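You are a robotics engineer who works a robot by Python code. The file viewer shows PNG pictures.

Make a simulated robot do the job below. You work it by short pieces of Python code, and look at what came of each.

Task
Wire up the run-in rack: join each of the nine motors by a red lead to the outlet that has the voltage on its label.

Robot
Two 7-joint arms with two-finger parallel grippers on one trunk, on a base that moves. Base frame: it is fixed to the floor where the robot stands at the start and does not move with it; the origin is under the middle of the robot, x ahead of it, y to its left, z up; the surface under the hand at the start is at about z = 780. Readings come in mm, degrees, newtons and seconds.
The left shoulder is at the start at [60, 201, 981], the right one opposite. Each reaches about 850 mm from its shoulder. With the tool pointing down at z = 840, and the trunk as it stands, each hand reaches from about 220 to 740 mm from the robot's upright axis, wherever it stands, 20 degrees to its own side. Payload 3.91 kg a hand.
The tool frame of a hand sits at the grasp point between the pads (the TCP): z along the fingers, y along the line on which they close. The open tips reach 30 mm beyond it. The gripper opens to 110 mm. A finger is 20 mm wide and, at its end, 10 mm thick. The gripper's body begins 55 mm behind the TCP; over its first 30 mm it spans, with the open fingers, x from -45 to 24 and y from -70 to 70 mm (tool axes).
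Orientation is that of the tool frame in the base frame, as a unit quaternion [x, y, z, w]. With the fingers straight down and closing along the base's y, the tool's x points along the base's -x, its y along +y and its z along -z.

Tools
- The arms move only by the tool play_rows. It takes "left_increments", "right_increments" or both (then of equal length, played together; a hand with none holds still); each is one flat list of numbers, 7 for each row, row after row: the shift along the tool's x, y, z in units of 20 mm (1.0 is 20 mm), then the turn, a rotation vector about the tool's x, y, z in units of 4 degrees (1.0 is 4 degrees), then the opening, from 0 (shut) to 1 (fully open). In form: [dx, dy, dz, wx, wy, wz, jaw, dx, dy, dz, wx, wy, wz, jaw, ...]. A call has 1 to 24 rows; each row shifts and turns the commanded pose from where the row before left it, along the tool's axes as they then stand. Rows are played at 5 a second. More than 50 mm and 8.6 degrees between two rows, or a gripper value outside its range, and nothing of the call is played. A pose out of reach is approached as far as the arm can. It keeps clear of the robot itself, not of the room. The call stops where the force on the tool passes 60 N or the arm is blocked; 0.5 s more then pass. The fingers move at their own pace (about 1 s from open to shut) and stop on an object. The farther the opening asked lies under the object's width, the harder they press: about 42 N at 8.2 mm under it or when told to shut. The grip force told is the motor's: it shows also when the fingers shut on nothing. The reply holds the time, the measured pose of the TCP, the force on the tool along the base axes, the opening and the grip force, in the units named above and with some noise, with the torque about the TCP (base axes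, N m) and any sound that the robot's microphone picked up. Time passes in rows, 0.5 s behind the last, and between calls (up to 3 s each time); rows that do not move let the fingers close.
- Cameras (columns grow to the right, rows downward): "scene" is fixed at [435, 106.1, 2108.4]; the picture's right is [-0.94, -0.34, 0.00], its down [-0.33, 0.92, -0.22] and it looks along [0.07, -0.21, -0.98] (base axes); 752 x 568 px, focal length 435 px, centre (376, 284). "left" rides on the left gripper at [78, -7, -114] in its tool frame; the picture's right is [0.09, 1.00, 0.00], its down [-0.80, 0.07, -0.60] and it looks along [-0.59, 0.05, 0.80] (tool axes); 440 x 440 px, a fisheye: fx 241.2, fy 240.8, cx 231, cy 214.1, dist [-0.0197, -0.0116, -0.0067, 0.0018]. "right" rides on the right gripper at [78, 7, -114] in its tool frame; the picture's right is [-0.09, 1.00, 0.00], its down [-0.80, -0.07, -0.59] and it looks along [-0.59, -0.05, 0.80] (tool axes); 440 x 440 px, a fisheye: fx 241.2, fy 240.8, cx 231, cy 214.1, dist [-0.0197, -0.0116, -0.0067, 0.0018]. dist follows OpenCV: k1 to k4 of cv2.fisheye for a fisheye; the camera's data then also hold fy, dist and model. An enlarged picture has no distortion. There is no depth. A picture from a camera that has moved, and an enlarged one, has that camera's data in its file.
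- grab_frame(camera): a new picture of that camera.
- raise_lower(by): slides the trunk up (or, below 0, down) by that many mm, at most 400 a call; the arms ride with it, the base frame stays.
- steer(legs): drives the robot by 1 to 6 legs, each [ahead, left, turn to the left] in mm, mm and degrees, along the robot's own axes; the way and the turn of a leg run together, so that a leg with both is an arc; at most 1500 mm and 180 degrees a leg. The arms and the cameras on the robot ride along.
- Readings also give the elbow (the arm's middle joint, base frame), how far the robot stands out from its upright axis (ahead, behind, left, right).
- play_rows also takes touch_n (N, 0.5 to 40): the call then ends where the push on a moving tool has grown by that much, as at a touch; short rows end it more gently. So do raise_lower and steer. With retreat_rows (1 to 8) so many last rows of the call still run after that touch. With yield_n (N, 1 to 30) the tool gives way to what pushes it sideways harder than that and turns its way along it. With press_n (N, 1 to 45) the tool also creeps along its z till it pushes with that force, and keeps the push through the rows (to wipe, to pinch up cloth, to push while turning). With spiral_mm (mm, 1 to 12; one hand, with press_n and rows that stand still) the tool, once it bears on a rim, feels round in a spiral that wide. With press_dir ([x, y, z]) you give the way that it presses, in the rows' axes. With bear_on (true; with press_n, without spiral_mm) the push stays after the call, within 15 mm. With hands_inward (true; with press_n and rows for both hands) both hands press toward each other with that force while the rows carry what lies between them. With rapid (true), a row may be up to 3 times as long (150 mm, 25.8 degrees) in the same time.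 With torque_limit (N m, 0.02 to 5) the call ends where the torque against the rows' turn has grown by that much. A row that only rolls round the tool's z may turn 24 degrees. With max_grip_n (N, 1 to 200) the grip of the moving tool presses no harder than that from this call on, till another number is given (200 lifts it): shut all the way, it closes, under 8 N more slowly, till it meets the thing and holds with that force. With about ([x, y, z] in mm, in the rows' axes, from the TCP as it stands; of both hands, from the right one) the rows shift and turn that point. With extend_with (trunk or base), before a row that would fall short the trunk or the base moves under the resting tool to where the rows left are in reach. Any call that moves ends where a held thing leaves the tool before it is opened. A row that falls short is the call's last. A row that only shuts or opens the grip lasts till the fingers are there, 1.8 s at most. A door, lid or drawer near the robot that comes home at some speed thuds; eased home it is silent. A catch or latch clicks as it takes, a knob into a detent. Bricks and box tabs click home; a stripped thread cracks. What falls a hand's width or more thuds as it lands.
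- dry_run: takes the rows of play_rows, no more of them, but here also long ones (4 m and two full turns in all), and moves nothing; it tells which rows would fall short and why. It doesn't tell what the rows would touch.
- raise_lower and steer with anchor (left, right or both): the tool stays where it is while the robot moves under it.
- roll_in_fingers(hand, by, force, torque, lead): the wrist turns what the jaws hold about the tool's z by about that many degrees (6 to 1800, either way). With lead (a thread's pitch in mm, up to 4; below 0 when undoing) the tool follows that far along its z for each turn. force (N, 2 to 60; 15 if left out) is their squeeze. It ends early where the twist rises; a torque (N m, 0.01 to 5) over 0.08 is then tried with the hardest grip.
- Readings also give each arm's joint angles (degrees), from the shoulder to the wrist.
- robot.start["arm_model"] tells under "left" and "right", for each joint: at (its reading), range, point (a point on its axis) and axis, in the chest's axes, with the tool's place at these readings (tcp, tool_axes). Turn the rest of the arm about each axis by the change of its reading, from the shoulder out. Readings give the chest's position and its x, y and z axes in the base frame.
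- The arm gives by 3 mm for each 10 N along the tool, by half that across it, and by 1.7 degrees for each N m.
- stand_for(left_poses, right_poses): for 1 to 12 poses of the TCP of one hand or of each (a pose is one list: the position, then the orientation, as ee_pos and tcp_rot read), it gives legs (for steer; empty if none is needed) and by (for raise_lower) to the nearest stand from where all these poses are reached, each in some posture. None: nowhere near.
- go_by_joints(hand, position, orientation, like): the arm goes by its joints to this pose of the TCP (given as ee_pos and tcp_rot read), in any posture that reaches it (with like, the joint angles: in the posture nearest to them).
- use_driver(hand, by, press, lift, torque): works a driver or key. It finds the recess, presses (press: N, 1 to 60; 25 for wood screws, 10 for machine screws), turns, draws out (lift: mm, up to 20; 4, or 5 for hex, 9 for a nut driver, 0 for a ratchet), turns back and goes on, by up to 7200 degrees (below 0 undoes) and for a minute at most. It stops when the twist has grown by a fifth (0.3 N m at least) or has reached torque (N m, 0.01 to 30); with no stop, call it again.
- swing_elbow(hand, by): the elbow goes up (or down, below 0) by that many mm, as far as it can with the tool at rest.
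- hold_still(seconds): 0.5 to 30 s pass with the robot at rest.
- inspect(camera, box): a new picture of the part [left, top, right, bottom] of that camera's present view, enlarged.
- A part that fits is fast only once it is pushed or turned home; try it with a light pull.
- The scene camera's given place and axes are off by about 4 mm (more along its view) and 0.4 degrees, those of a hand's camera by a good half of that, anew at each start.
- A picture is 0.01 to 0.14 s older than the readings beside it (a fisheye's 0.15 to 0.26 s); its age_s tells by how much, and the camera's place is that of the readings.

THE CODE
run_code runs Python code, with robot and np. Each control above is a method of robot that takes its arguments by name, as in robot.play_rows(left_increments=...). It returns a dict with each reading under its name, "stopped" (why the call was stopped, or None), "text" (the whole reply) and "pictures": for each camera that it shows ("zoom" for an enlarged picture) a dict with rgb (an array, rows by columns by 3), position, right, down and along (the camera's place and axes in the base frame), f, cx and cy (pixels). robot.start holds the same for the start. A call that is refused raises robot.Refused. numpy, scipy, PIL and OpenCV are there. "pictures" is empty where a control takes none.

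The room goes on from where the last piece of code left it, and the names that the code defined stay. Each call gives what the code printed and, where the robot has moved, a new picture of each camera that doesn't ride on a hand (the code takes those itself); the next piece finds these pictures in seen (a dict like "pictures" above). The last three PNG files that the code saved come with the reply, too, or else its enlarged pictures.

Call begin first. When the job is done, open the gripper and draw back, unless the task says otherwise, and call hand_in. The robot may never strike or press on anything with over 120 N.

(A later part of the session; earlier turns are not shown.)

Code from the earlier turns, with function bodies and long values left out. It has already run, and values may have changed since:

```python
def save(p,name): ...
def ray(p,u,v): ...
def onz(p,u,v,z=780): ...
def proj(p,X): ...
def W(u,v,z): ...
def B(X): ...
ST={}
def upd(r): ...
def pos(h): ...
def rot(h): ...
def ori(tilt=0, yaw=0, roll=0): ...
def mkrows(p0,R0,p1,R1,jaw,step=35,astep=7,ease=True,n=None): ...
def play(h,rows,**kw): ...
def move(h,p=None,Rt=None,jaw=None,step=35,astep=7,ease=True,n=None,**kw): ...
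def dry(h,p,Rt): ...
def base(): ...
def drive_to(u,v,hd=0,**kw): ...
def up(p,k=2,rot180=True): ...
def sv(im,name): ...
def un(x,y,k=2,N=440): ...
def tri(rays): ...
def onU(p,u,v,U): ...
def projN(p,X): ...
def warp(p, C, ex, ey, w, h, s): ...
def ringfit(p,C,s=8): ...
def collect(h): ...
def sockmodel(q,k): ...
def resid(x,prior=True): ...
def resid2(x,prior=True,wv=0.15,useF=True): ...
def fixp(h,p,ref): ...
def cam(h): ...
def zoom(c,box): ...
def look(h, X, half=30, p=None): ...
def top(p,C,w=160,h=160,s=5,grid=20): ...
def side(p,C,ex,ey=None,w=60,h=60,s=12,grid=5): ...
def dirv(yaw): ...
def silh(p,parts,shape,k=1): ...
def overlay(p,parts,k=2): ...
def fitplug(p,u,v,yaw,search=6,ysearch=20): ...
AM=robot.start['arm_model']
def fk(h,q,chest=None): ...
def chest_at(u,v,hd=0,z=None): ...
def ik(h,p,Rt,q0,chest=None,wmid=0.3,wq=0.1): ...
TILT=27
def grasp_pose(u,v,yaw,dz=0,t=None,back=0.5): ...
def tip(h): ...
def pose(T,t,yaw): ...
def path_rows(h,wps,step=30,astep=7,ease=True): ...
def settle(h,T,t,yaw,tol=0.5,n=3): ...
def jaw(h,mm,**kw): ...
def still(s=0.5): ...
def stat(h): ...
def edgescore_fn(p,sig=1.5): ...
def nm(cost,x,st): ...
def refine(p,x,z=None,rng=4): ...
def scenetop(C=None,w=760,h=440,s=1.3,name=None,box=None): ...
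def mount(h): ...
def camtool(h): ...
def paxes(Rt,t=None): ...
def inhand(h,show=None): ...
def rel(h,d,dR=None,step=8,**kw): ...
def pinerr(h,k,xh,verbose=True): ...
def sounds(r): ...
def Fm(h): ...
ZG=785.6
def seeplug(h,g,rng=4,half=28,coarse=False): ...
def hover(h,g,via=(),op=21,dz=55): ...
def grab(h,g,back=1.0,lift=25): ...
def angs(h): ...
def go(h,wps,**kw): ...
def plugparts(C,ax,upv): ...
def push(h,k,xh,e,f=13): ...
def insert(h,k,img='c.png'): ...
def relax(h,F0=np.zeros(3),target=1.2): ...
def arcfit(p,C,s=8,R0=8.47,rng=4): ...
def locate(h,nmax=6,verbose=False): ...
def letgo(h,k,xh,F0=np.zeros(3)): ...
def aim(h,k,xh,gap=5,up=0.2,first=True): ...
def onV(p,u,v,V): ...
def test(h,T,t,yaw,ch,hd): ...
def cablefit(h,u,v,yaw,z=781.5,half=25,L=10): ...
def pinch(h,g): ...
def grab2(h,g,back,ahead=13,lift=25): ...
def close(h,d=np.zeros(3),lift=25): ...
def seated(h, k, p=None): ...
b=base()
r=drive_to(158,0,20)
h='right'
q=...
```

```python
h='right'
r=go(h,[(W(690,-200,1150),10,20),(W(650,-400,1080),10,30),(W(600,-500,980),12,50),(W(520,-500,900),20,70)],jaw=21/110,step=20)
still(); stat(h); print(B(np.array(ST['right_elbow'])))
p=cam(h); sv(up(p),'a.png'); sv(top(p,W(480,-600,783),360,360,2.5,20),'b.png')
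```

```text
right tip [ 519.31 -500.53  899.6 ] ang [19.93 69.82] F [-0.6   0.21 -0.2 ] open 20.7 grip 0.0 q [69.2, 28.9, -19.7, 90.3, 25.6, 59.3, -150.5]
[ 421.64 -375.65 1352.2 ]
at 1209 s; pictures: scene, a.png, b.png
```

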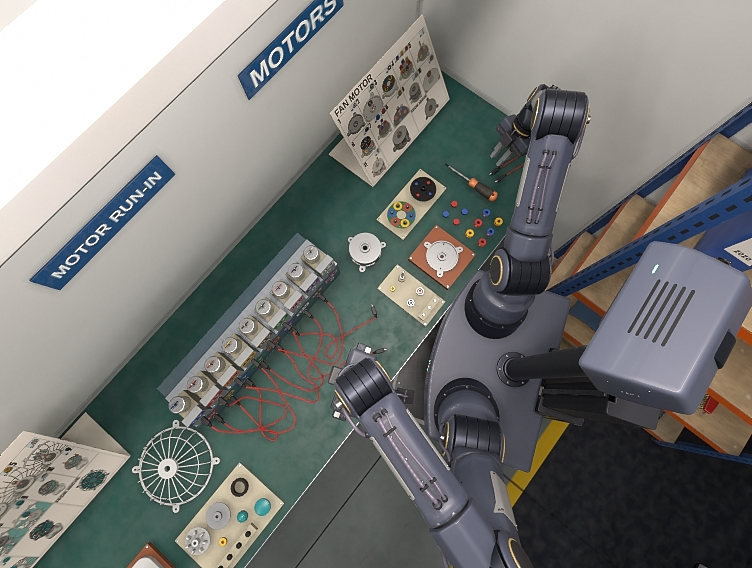

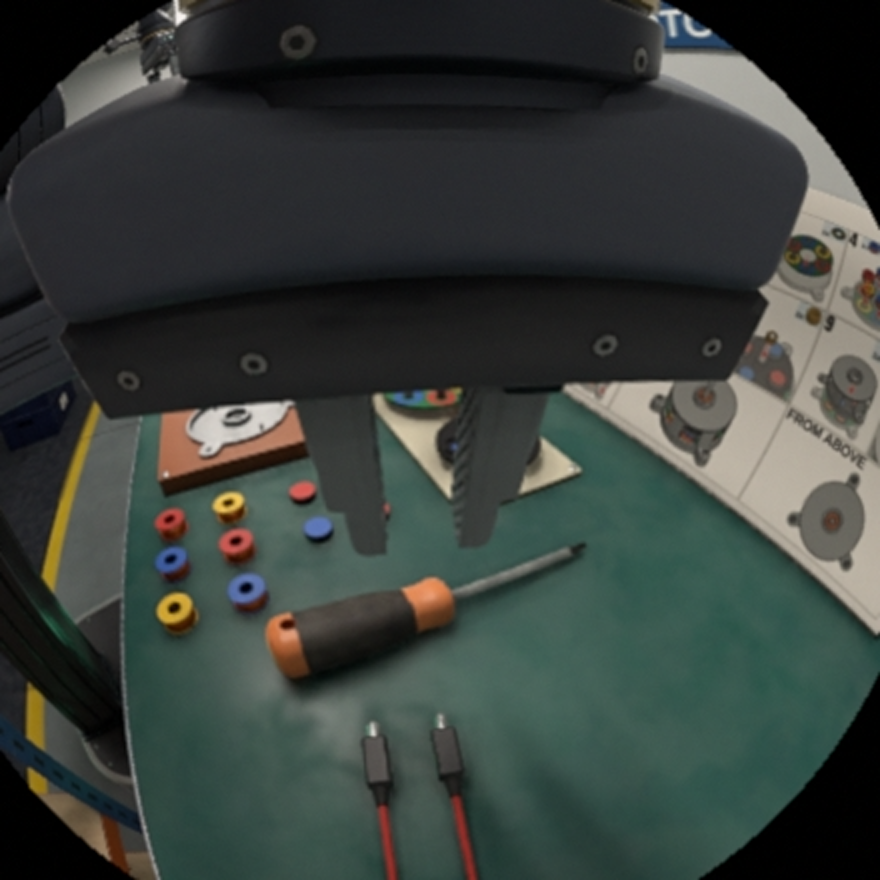

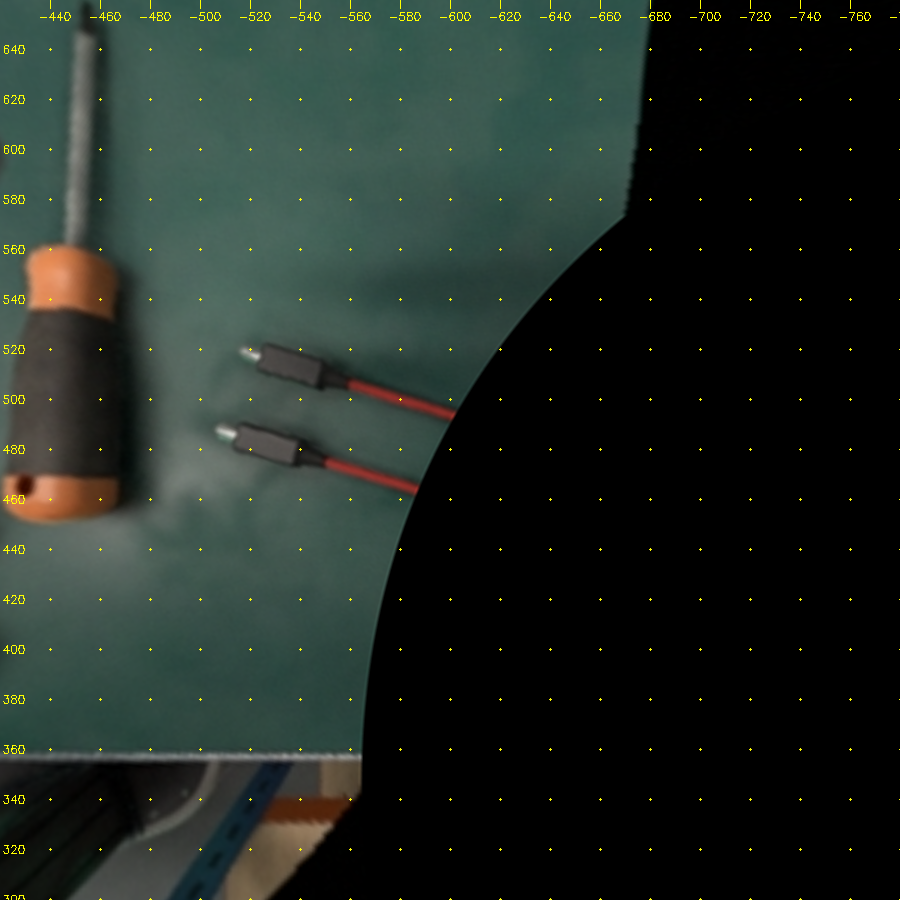

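```python
g=[482,-526.5,73.5]
r=go(h,[(W(g[0],g[1],ZG+55),TILT,g[2])],touch_n=5); still(); stat(h)
g,sc=seeplug(h,g,coarse=True); print(g,sc); sv(up({'rgb':seeplug.im[::-1,::-1]}) if False else seeplug.im,'b.png'); sv(up(cam(h)),'a.png')
print(B(np.array(ST['right_elbow'])), ST["right joints allow a turn about the tool's z of"])
```

```text
right tip [ 481.1  -526.55  839.42] ang [26.8  73.61] F [0.18 0.38 0.4 ] open 20.7 grip 0.1 q [79.7, 41.3, -17.4, 80.6, 30.1, 65.6, -163.4]
[ 482.71 -526.58   73.18] 0.8604742403272423
[ 422.94 -427.12 1286.6 ] [350.0, -60.0]
at 1213 s; pictures: scene, b.png, a.png
```

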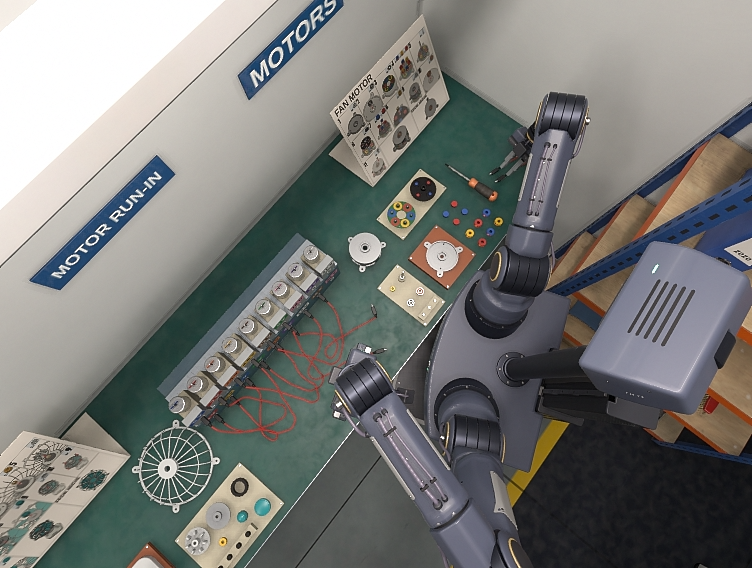

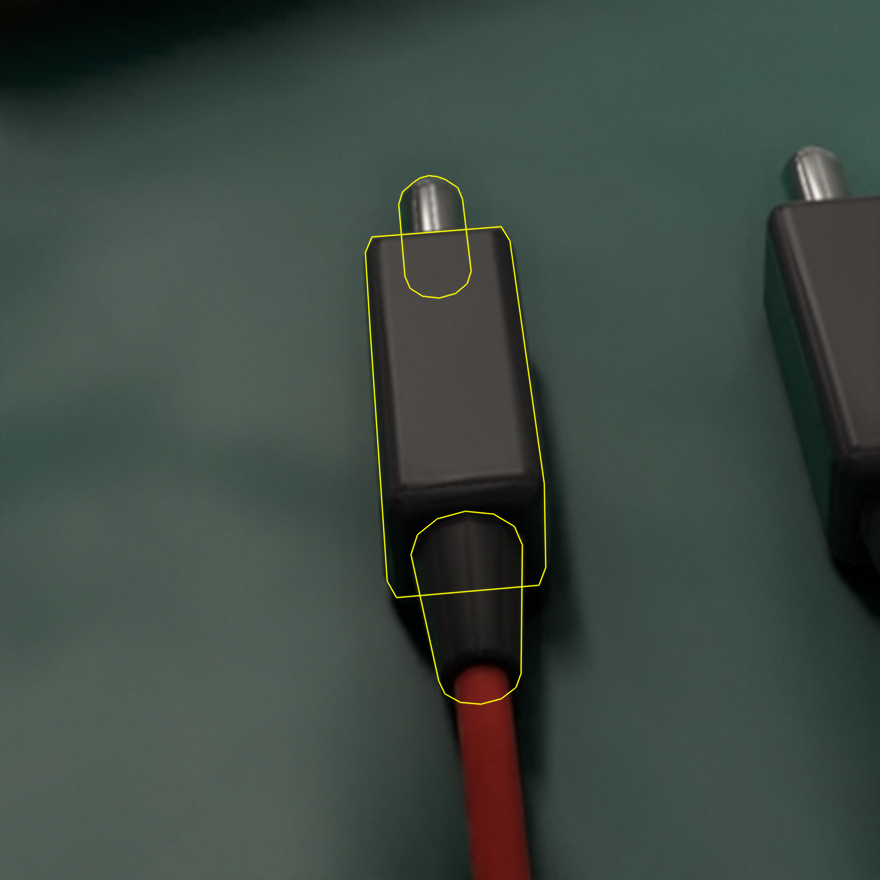

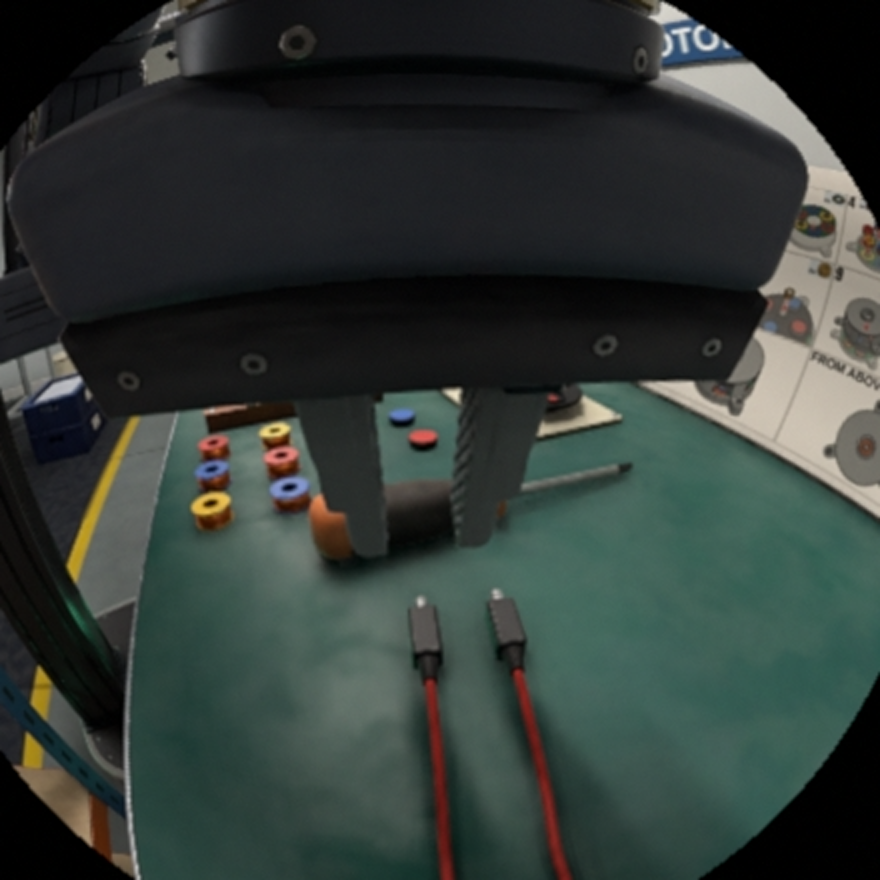

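```python
xh=grab(h,g,back=2.0); stat(h); sv(up(cam(h)),'a.png'); sv(inhand.im,'b.png'); print(ST['chest position'])
```

```text
low fit [ 482.51 -527.     73.17] 0.84 [-2.08 -0.54  0.  ]
STOPPED: stopped in row 10 (right hand): the force on the tool changed by as much as was asked; the commanded pose now lies on the row's line, as far along as the tool got
right tip [ 481.68 -527.09  784.6 ] ang [27.12 73.35] F [ 0.06  0.13 -0.2 ] open 20.7 grip 0.0 q [81.4, 49.1, -15.5, 76.6, 31.3, 62.2, -164.4]
 down fit [ 482.47 -525.04   73.78] 0.84 [0.18 0.27 0.  ] 785.635098224927
right tip [ 481.2  -527.14  784.28] ang [27.48 73.23] F [ 0.13 -0.06 -1.3 ] open 10.9 grip 42.4 q [81.6, 49.2, -15.4, 76.4, 31.4, 62.5, -164.3]
 in hand [ 0.2  -0.29] 0.87
right tip [ 482.52 -528.48  810.28] ang [27.48 73.23] F [ 0.35 -0.09 -0.1 ] open 10.9 grip 42.4 q [81.2, 45.7, -15.7, 78.0, 30.4, 64.2, -163.4]
[151.0, -51.3, 1124.6]
at 1223 s; pictures: scene, a.png, b.png
```

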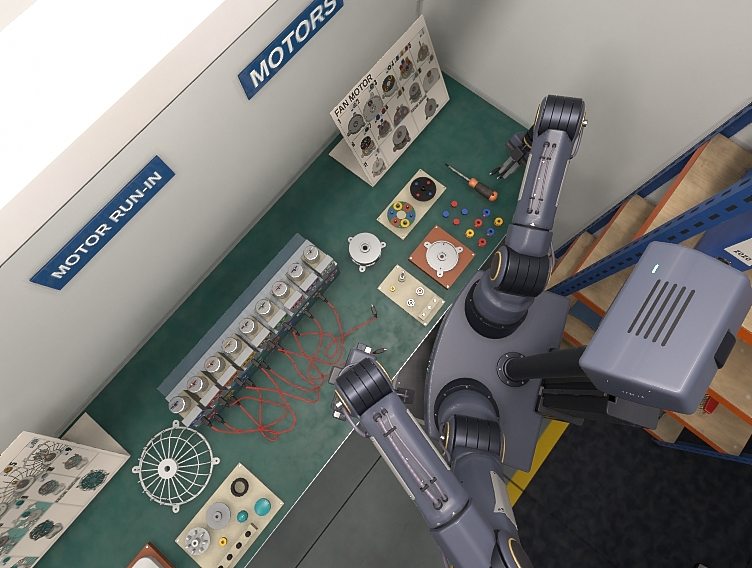

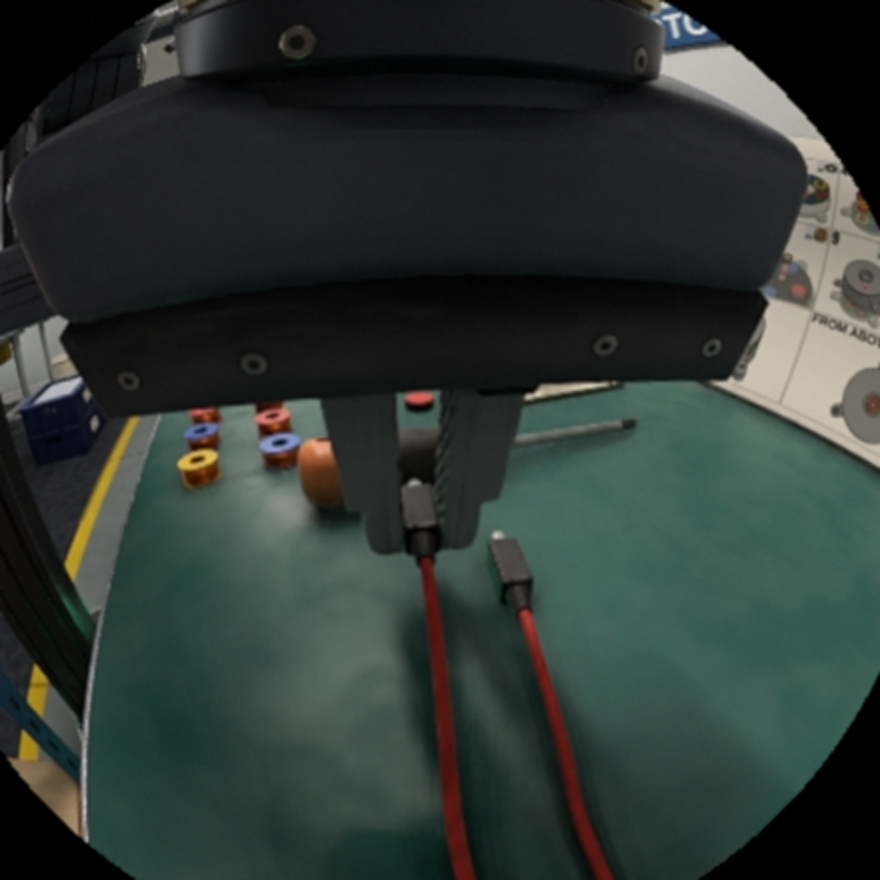

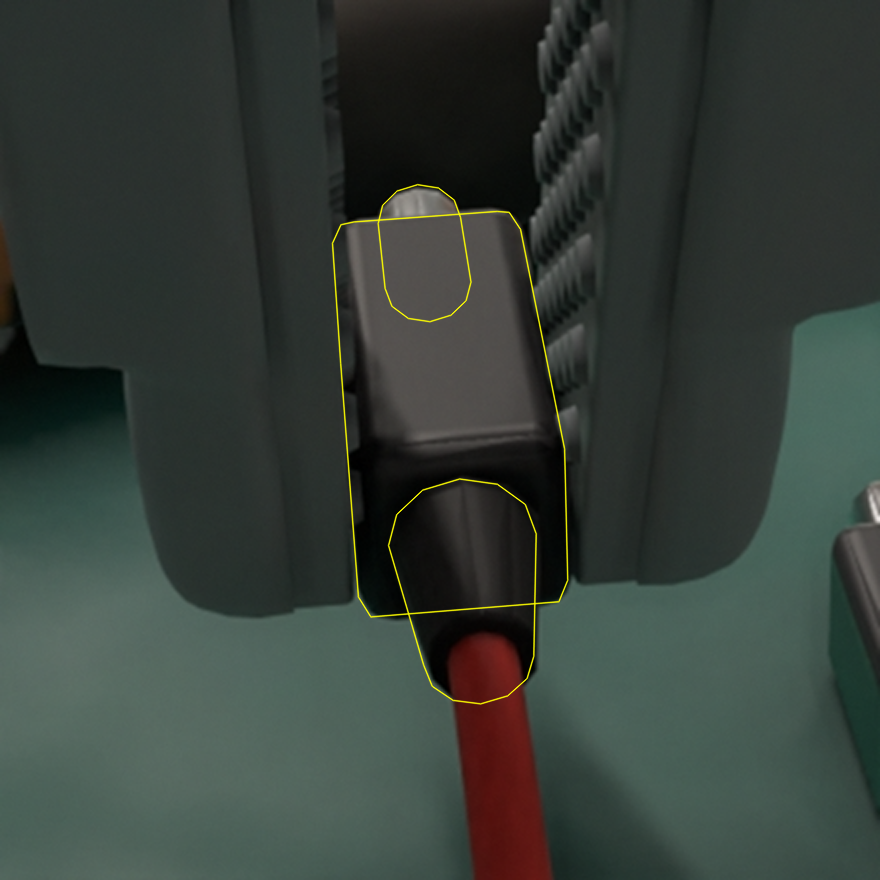

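```python
q=np.array(ST['right_joint angles'])
path=[(490,-527,900,27,68),(530,-545,1050,27,45),(560,-560,1200,27,25),(580,-540,1320,27,10),(700,-400,1320,27,0),(725,-260,1320,27,0)]
for (u,v,z,t,y) in path:
    q,e=ik(h,*pose(W(u,v,z),t,y),q); p,Rt,pts=fk(h,q)
    camp=p+Rt.apply([78,7,-114])
    print((u,v,z,t,y),q.round(),round(e,1),'elb',B(pts[3]).round(),'wr',B(pts[5]).round(),'cam',B(camp).round())
rows=path_rows(h,[(W(u,v,z),t,y) for u,v,z,t,y in path],45,8,False); print(len(rows))
print(robot.dry_run(right_increments=[float(x) for r_ in rows[:24] for x in r_])['text'])
```

```text
(490, -527, 900, 27, 68) [  87.   32.   -6.   83.   23.   68. -152.] 0.0 elb [ 387. -415. 1330.] wr [ 450. -626. 1109.] cam [ 433. -649.  993.]
(530, -545, 1050, 27, 45) [  78.   17.  -16.   79.   30.   79. -126.] 0.0 elb [ 375. -350. 1394.] wr [ 455. -620. 1259.] cam [ 430. -635. 1143.]
(560, -560, 1200, 27, 25) [ 69.   9. -23.  64.  31.  91. -96.] 0.0 elb [ 359. -311. 1421.] wr [ 463. -605. 1409.] cam [ 435. -611. 1293.]
(580, -540, 1320, 27, 10) [ 61.   5. -23.  48.  26.  99. -68.] 0.0 elb [ 345. -292. 1433.] wr [ 475. -558. 1529.] cam [ 446. -557. 1413.]
(700, -400, 1320, 27, 0) [ 38.  -1.  -1.  61.  -5.  81. -24.] 0.0 elb [ 321. -275. 1443.] wr [ 593. -400. 1529.] cam [ 565. -393. 1413.]
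(725, -260, 1320, 27, 0) [ 28.  -1.  17.  70. -22.  79.   3.] 0.0 elb [ 319. -275. 1443.] wr [ 618. -260. 1529.] cam [ 590. -253. 1413.]
19
every row is in reach
at 1223 s; pictures: scene
```

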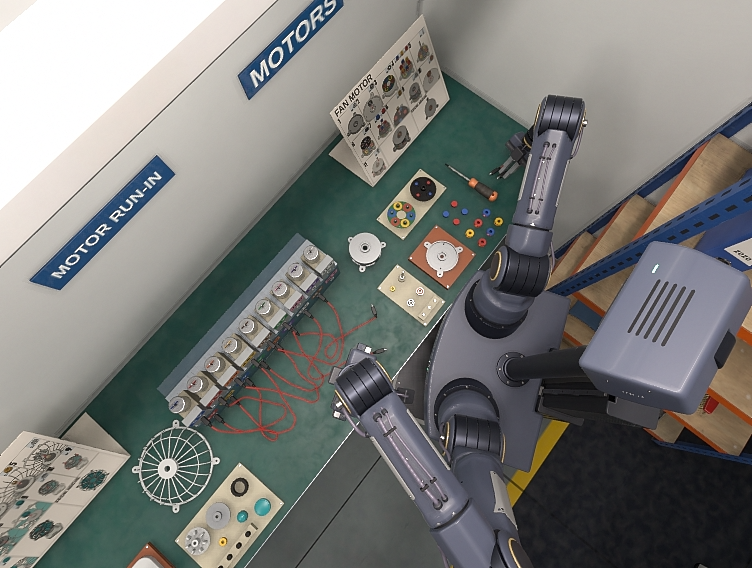

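```python
r=go(h,[(W(u,v,z),t,y) for u,v,z,t,y in path[:2]],step=12,astep=4); still(); stat(h)
sv(up(cam(h)),'a.png')
r=go(h,[(W(u,v,z),t,y) for u,v,z,t,y in path[2:4]],step=10,astep=4); still(1.5); stat(h)
sv(up(cam(h)),'b.png'); print(B(np.array(ST['right_elbow'])))
```

```text
right tip [ 528.22 -543.26 1051.26] ang [26.96 45.13] F [ 0.48 -0.15 -0.1 ] open 10.9 grip 42.7 q [75.0, 17.4, -20.1, 78.9, 31.2, 79.8, -127.2]
right tip [ 580.27 -538.26 1319.25] ang [26.92 10.2 ] F [ 0.6  0.1 -0.3] open 10.9 grip 42.1 q [64.0, 4.3, -20.1, 48.2, 25.3, 98.4, -67.8]
[ 339.61 -288.27 1430.9 ]
at 1237 s; pictures: scene, a.png, b.png
```

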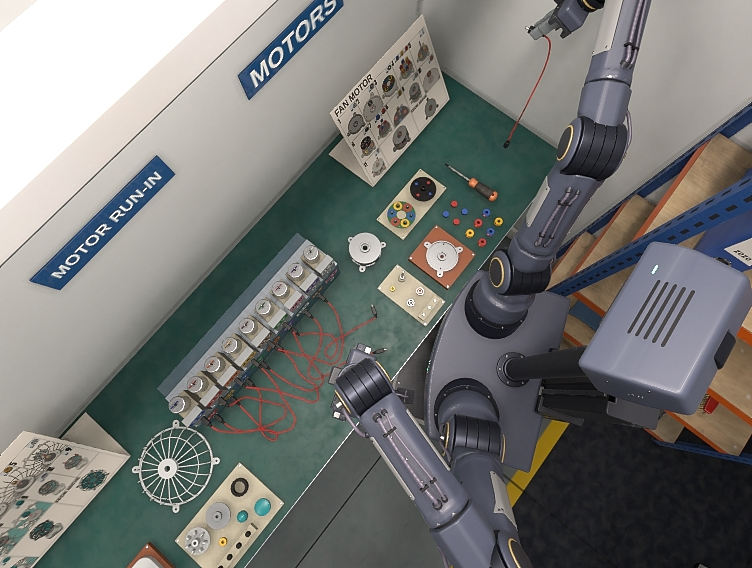

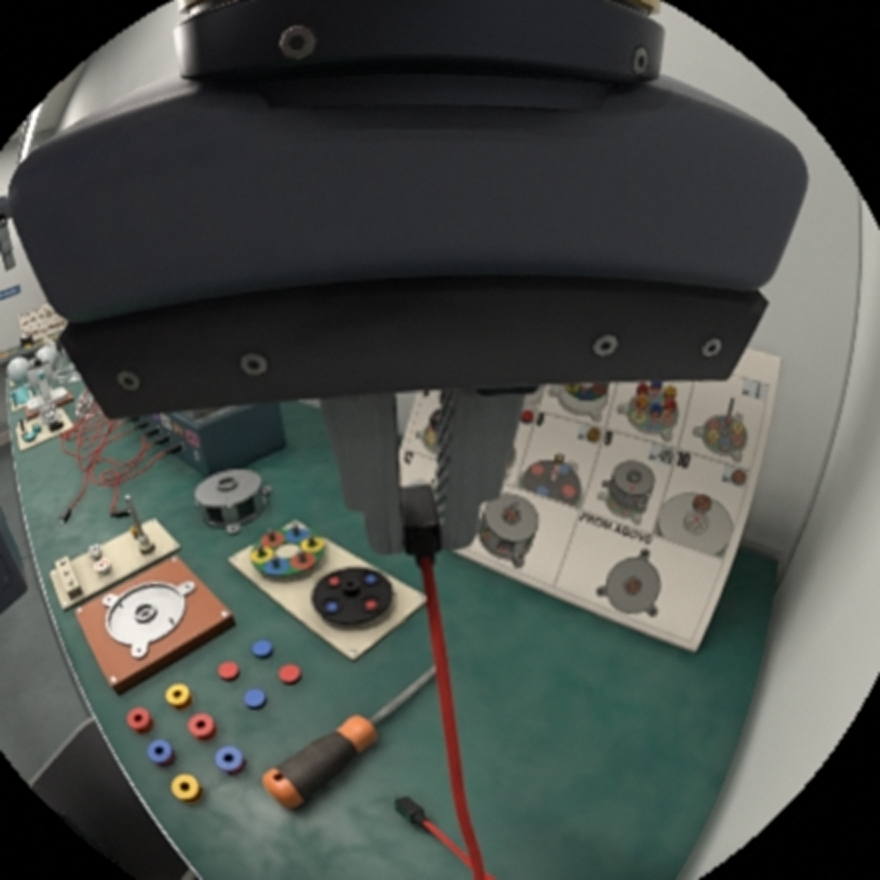

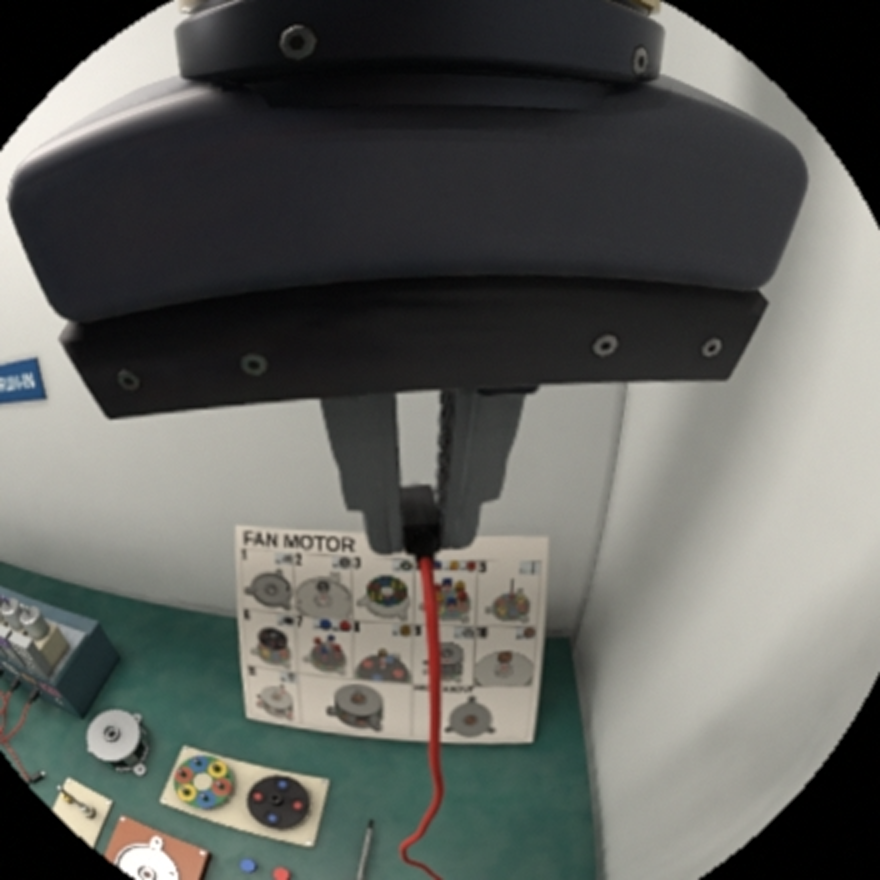

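```python
r=go(h,[(W(u,v,z),t,y) for u,v,z,t,y in path[4:]],step=12,astep=4); still(1.5); stat(h)
r=drive_to(50,310,20,touch_n=15)
still(1); stat(h); stat('left'); sv(up(cam(h)),'a.png'); sv(up(cam('left')),'b.png')
```

```text
miss right 4.3 mm 0.4 deg at [ 727.88 -262.86 1318.44] (27.29962205382862, -0.16653198573309178)
right tip [ 727.85 -263.08 1318.44] ang [27.3  -0.17] F [-0.28 -0.1  -0.5 ] open 10.9 grip 41.9 q [28.2, -1.2, 16.3, 70.0, -21.0, 78.6, 2.3]
base [ 54.35 309.83  20.22] None
right tip [ 622.     44.03 1318.92] ang [27.2  -0.31] F [ 0.58 -0.43 -0.3 ] open 10.9 grip 42.2 q [28.2, -1.3, 16.3, 70.2, -21.0, 78.5, 2.3]
left tip [ 329.74  580.31 1199.69] ang [10.32 20.21] F [ 0.25 -0.12 -0.5 ] open 109.9 grip 0.0 q [-81.6, -4.5, -48.6, 104.7, -25.8, 81.2, 36.0]
at 1254 s; pictures: scene, a.png, b.png
```

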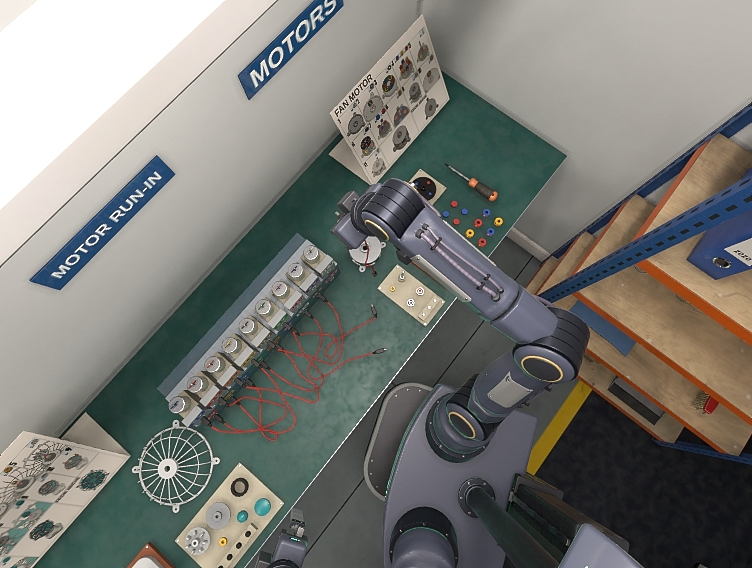

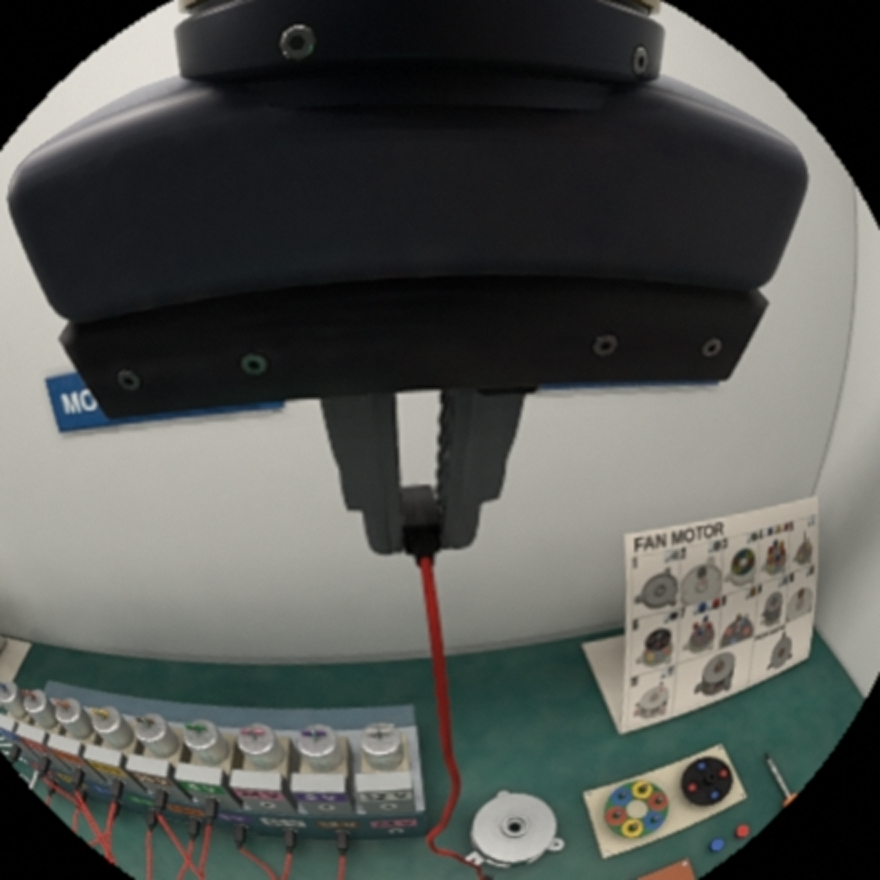

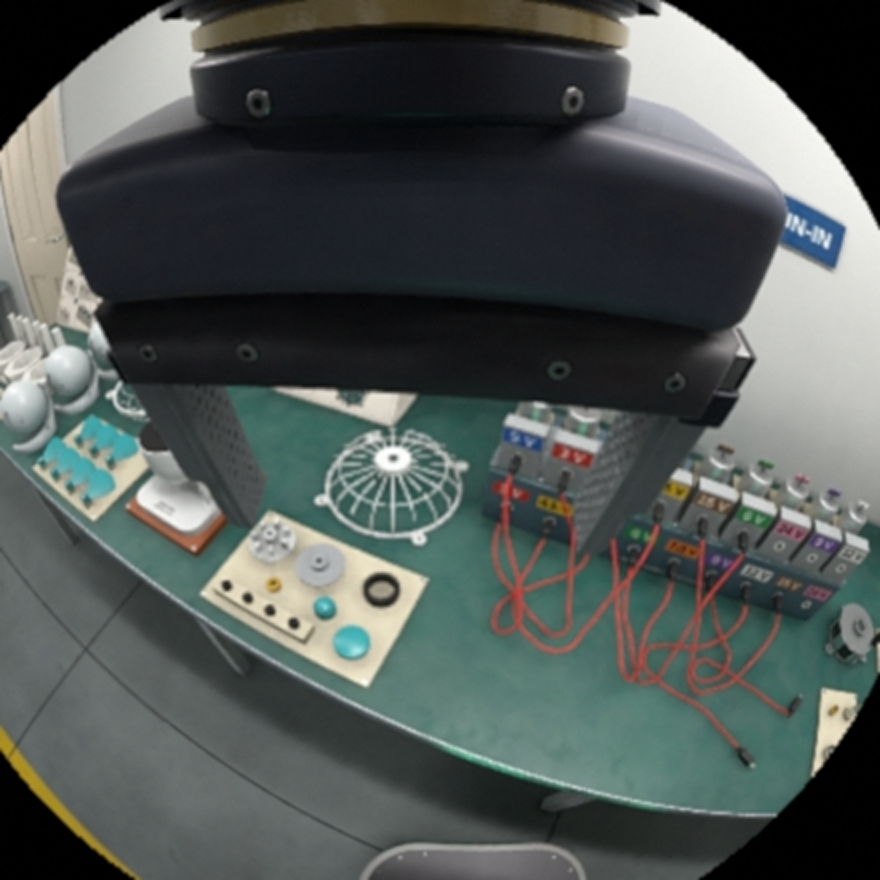

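```python
r=upd(robot.steer(legs=[[0,0,float(-base()[2])]],anchor='right')); print(base(),r['stopped']); stat(h); stat('left')
go('left',[(W(400,560,1200),10,0)])
r=go(h,[(W(560,150,1320),27,0),(W(470,330,1290),27,0)],step=12); stat(h)
r=upd(robot.raise_lower(by=-30)); still(2); stat(h); print(ST['chest position'])
sv(up(cam(h)),'a.png'); sv(up(cam('left')),'b.png')
```

```text
[ 52.26 310.05   0.22] None
right tip [ 622.76   46.66 1317.89] ang [27.07  0.28] F [0.21 0.92 1.1 ] open 10.9 grip 41.6 q [5.9, 19.2, 26.8, 57.3, -34.4, 83.4, 10.7]
left tip [ 404.7   470.32 1199.28] ang [10.29  0.34] F [ 0.17 -0.47  0.  ] open 109.9 grip 0.1 q [-81.7, -4.6, -48.5, 104.8, -25.9, 81.2, 36.2]
right tip [ 470.77  330.82 1290.09] ang [27.09  0.26] F [ 0.67 -0.4  -1.  ] open 10.9 grip 41.5 q [-29.3, 21.2, 33.7, 79.2, -44.9, 87.8, 60.8]
right tip [ 470.2   330.43 1260.37] ang [27.02 -0.01] F [ 0.75  0.26 -0.2 ] open 10.9 grip 41.6 q [-27.8, 21.5, 35.8, 79.2, -45.5, 88.3, 61.2]
[154.2, 274.1, 1095.1]
at 1274 s; pictures: scene, a.png, b.png
```

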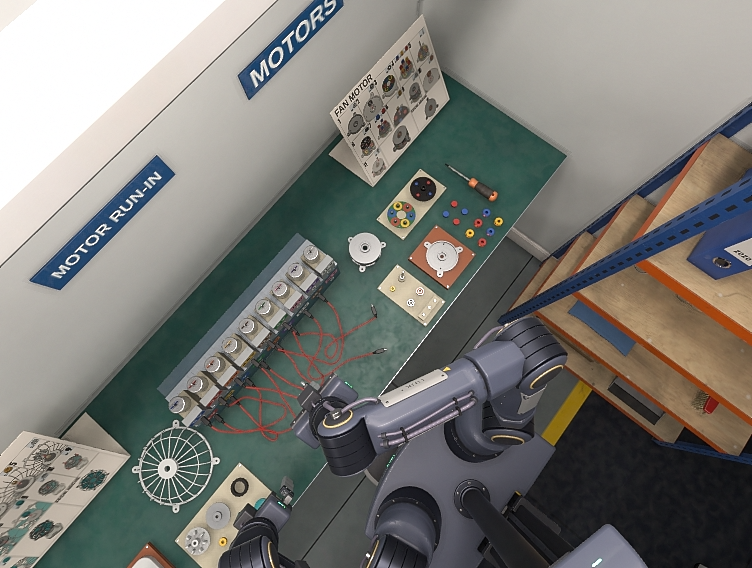

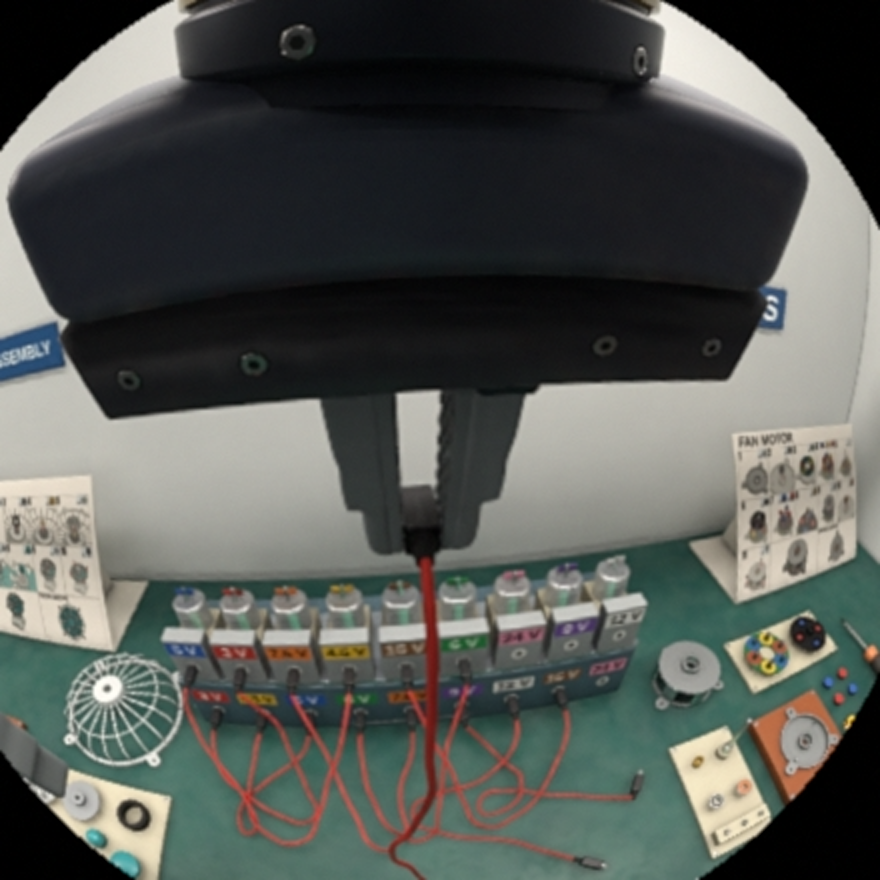

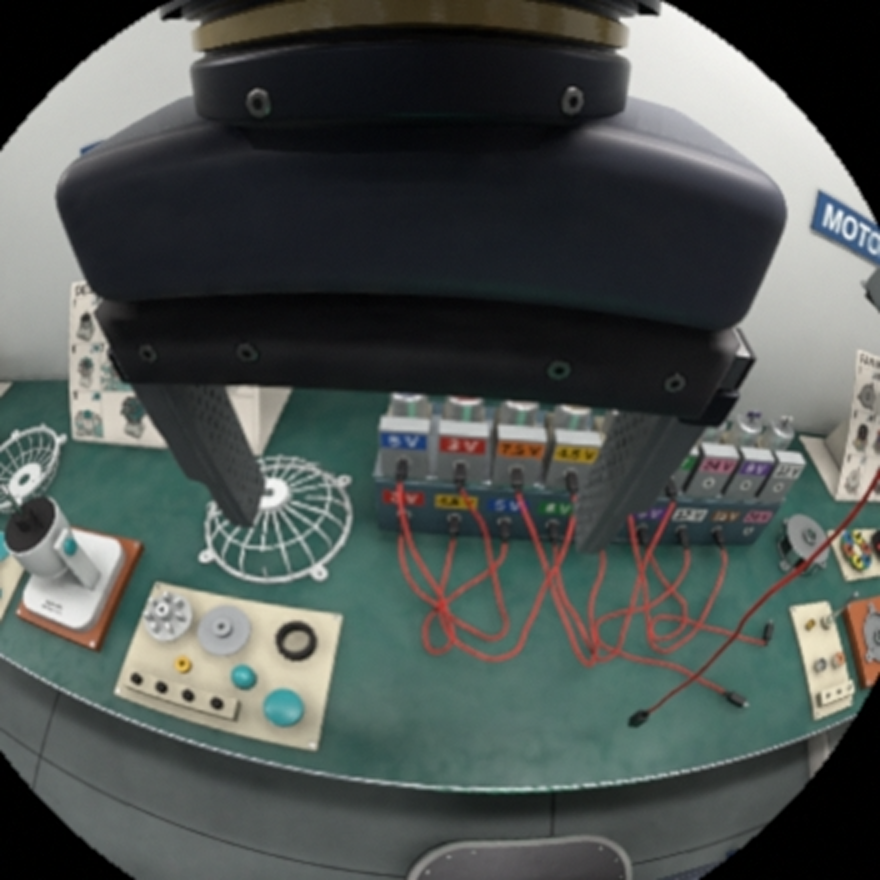

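```python
r=go(h,[(W(485,340,1225),27,0),(W(485,335,1208),27,0)],step=6); still(1)
r=go(h,[(W(488,300,1175),27,0),(W(495,240,1110),27,0)],step=8); still()
sv(up(cam('left')),'a.png')
r=upd(robot.raise_lower(by=-90,anchor='both')); print(r['stopped'],ST['chest position']); stat(h)
sv(up(cam('left')),'b.png')
```

```text
None [153.8, 273.9, 1006.1]
right tip [ 494.38  239.69 1110.16] ang [26.97  0.03] F [-0.11 -0.89  0.  ] open 10.9 grip 42.7 q [-11.4, 10.8, 33.1, 96.1, -40.8, 71.8, 51.4]
at 1286 s; pictures: scene, a.png, b.png
```

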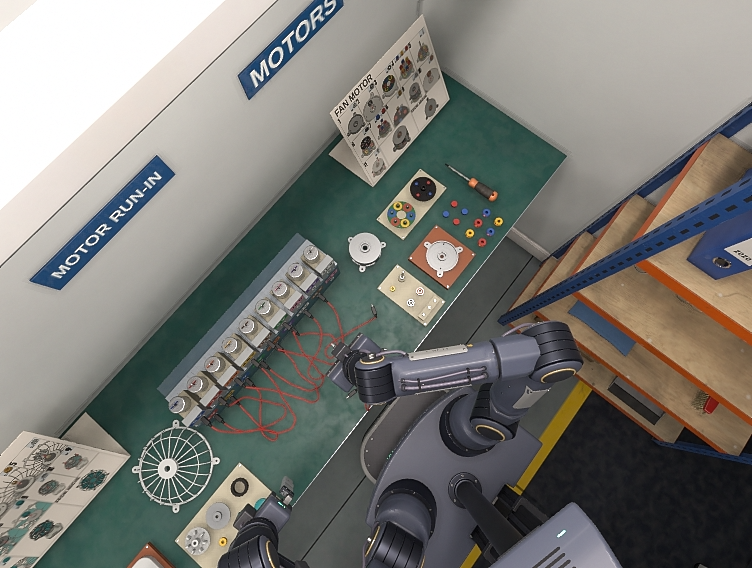

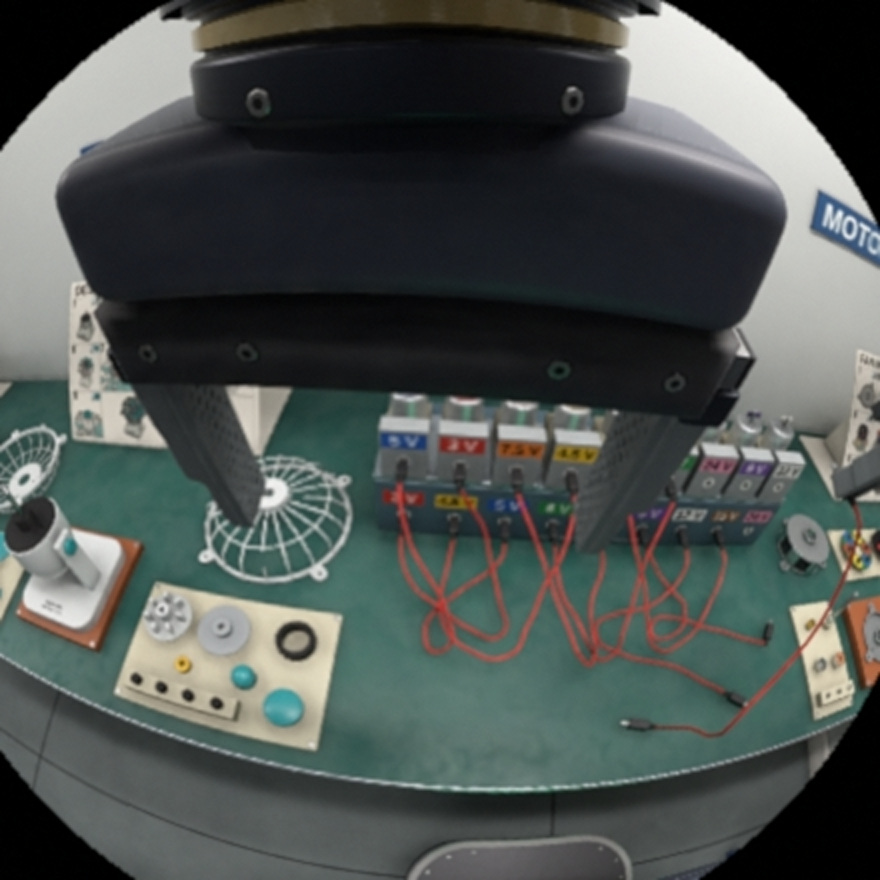

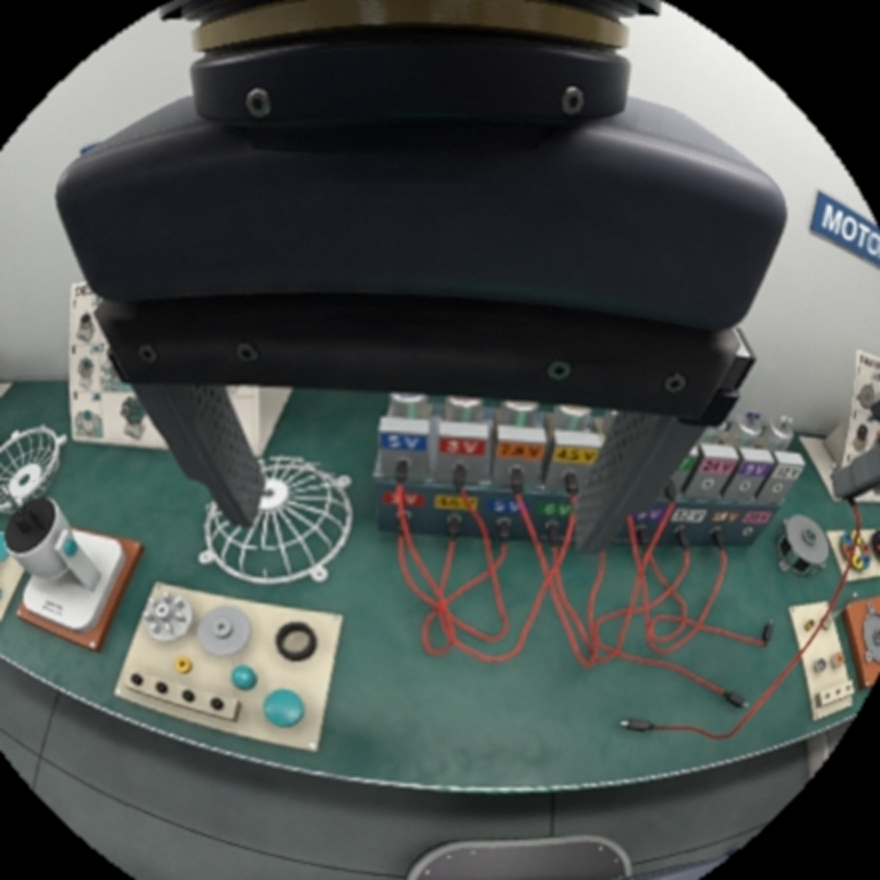

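```python
r=go(h,[(W(540,200,1030),27,0),(W(590,130,930),27,0),(W(628,85,850),27,0)],step=10); still(); stat(h)
sv(up(cam('left')),'a.png'); sv(up(cam(h)),'b.png')
```

```text
right tip [627.46  84.69 849.26] ang [26.97  0.03] F [-0.28 -0.42 -0.3 ] open 10.9 grip 42.1 q [11.1, 33.9, 13.6, 102.3, -61.1, 28.4, 45.1]
at 1295 s; pictures: scene, a.png, b.png
```

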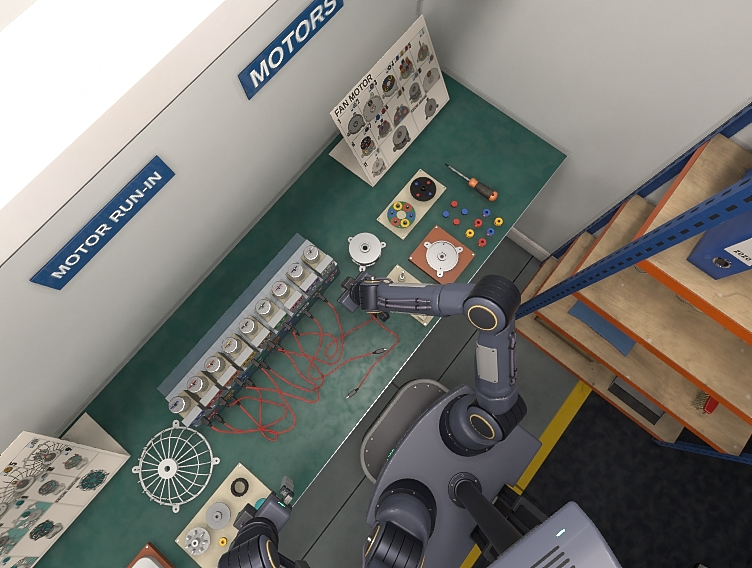

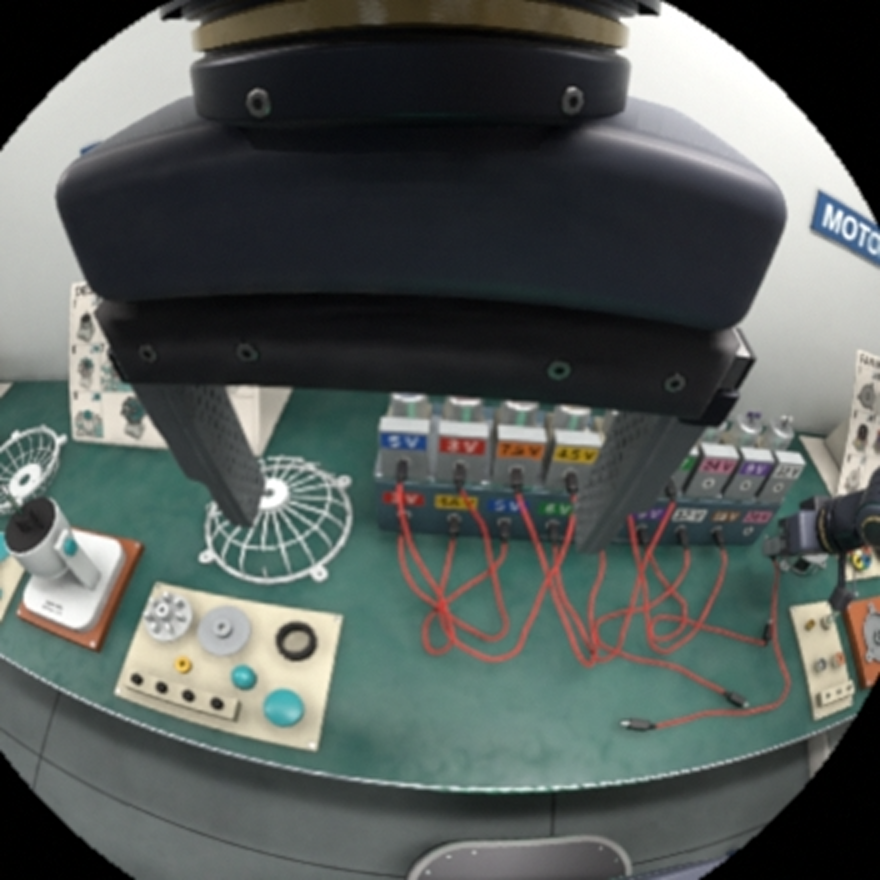

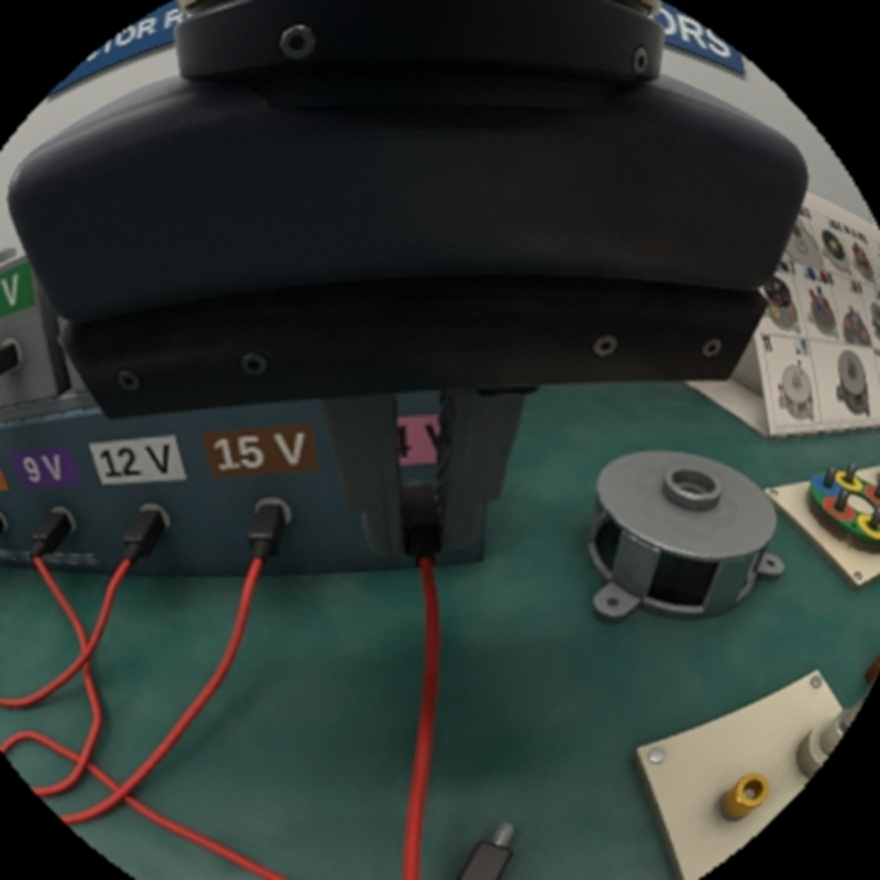

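```python
ok=insert(h,'o8'); print(ok); sv(up(cam(h)),'a.png')
```

```text
in hand [ 0.03 -0.33] 0.87
  aim [-5.26  0.05 -1.92] 3 0.04
  aim [-5.25 -0.56 -0.17] 3 0.1
right tip [654.51  86.43 818.76] ang [26.97  0.03] F [-0.06 -0.44  0.3 ] open 10.9 grip 42.6 q [10.5, 40.5, 11.6, 96.6, -62.7, 26.8, 45.5]
STOPPED: stopped in row 21 (right hand): the force on the tool changed by as much as was asked; the commanded pose now lies on the row's line, as far along as the tool got
  push ['heard: snap'] F [-2.54  0.51 -1.45] pin [ 9.03 -0.18  0.31]
  pull [ 1.82  0.03 -0.26] pin [ 8.95 -0.18  0.2 ]
True
at 1310 s; pictures: scene, c.png, a.png
```

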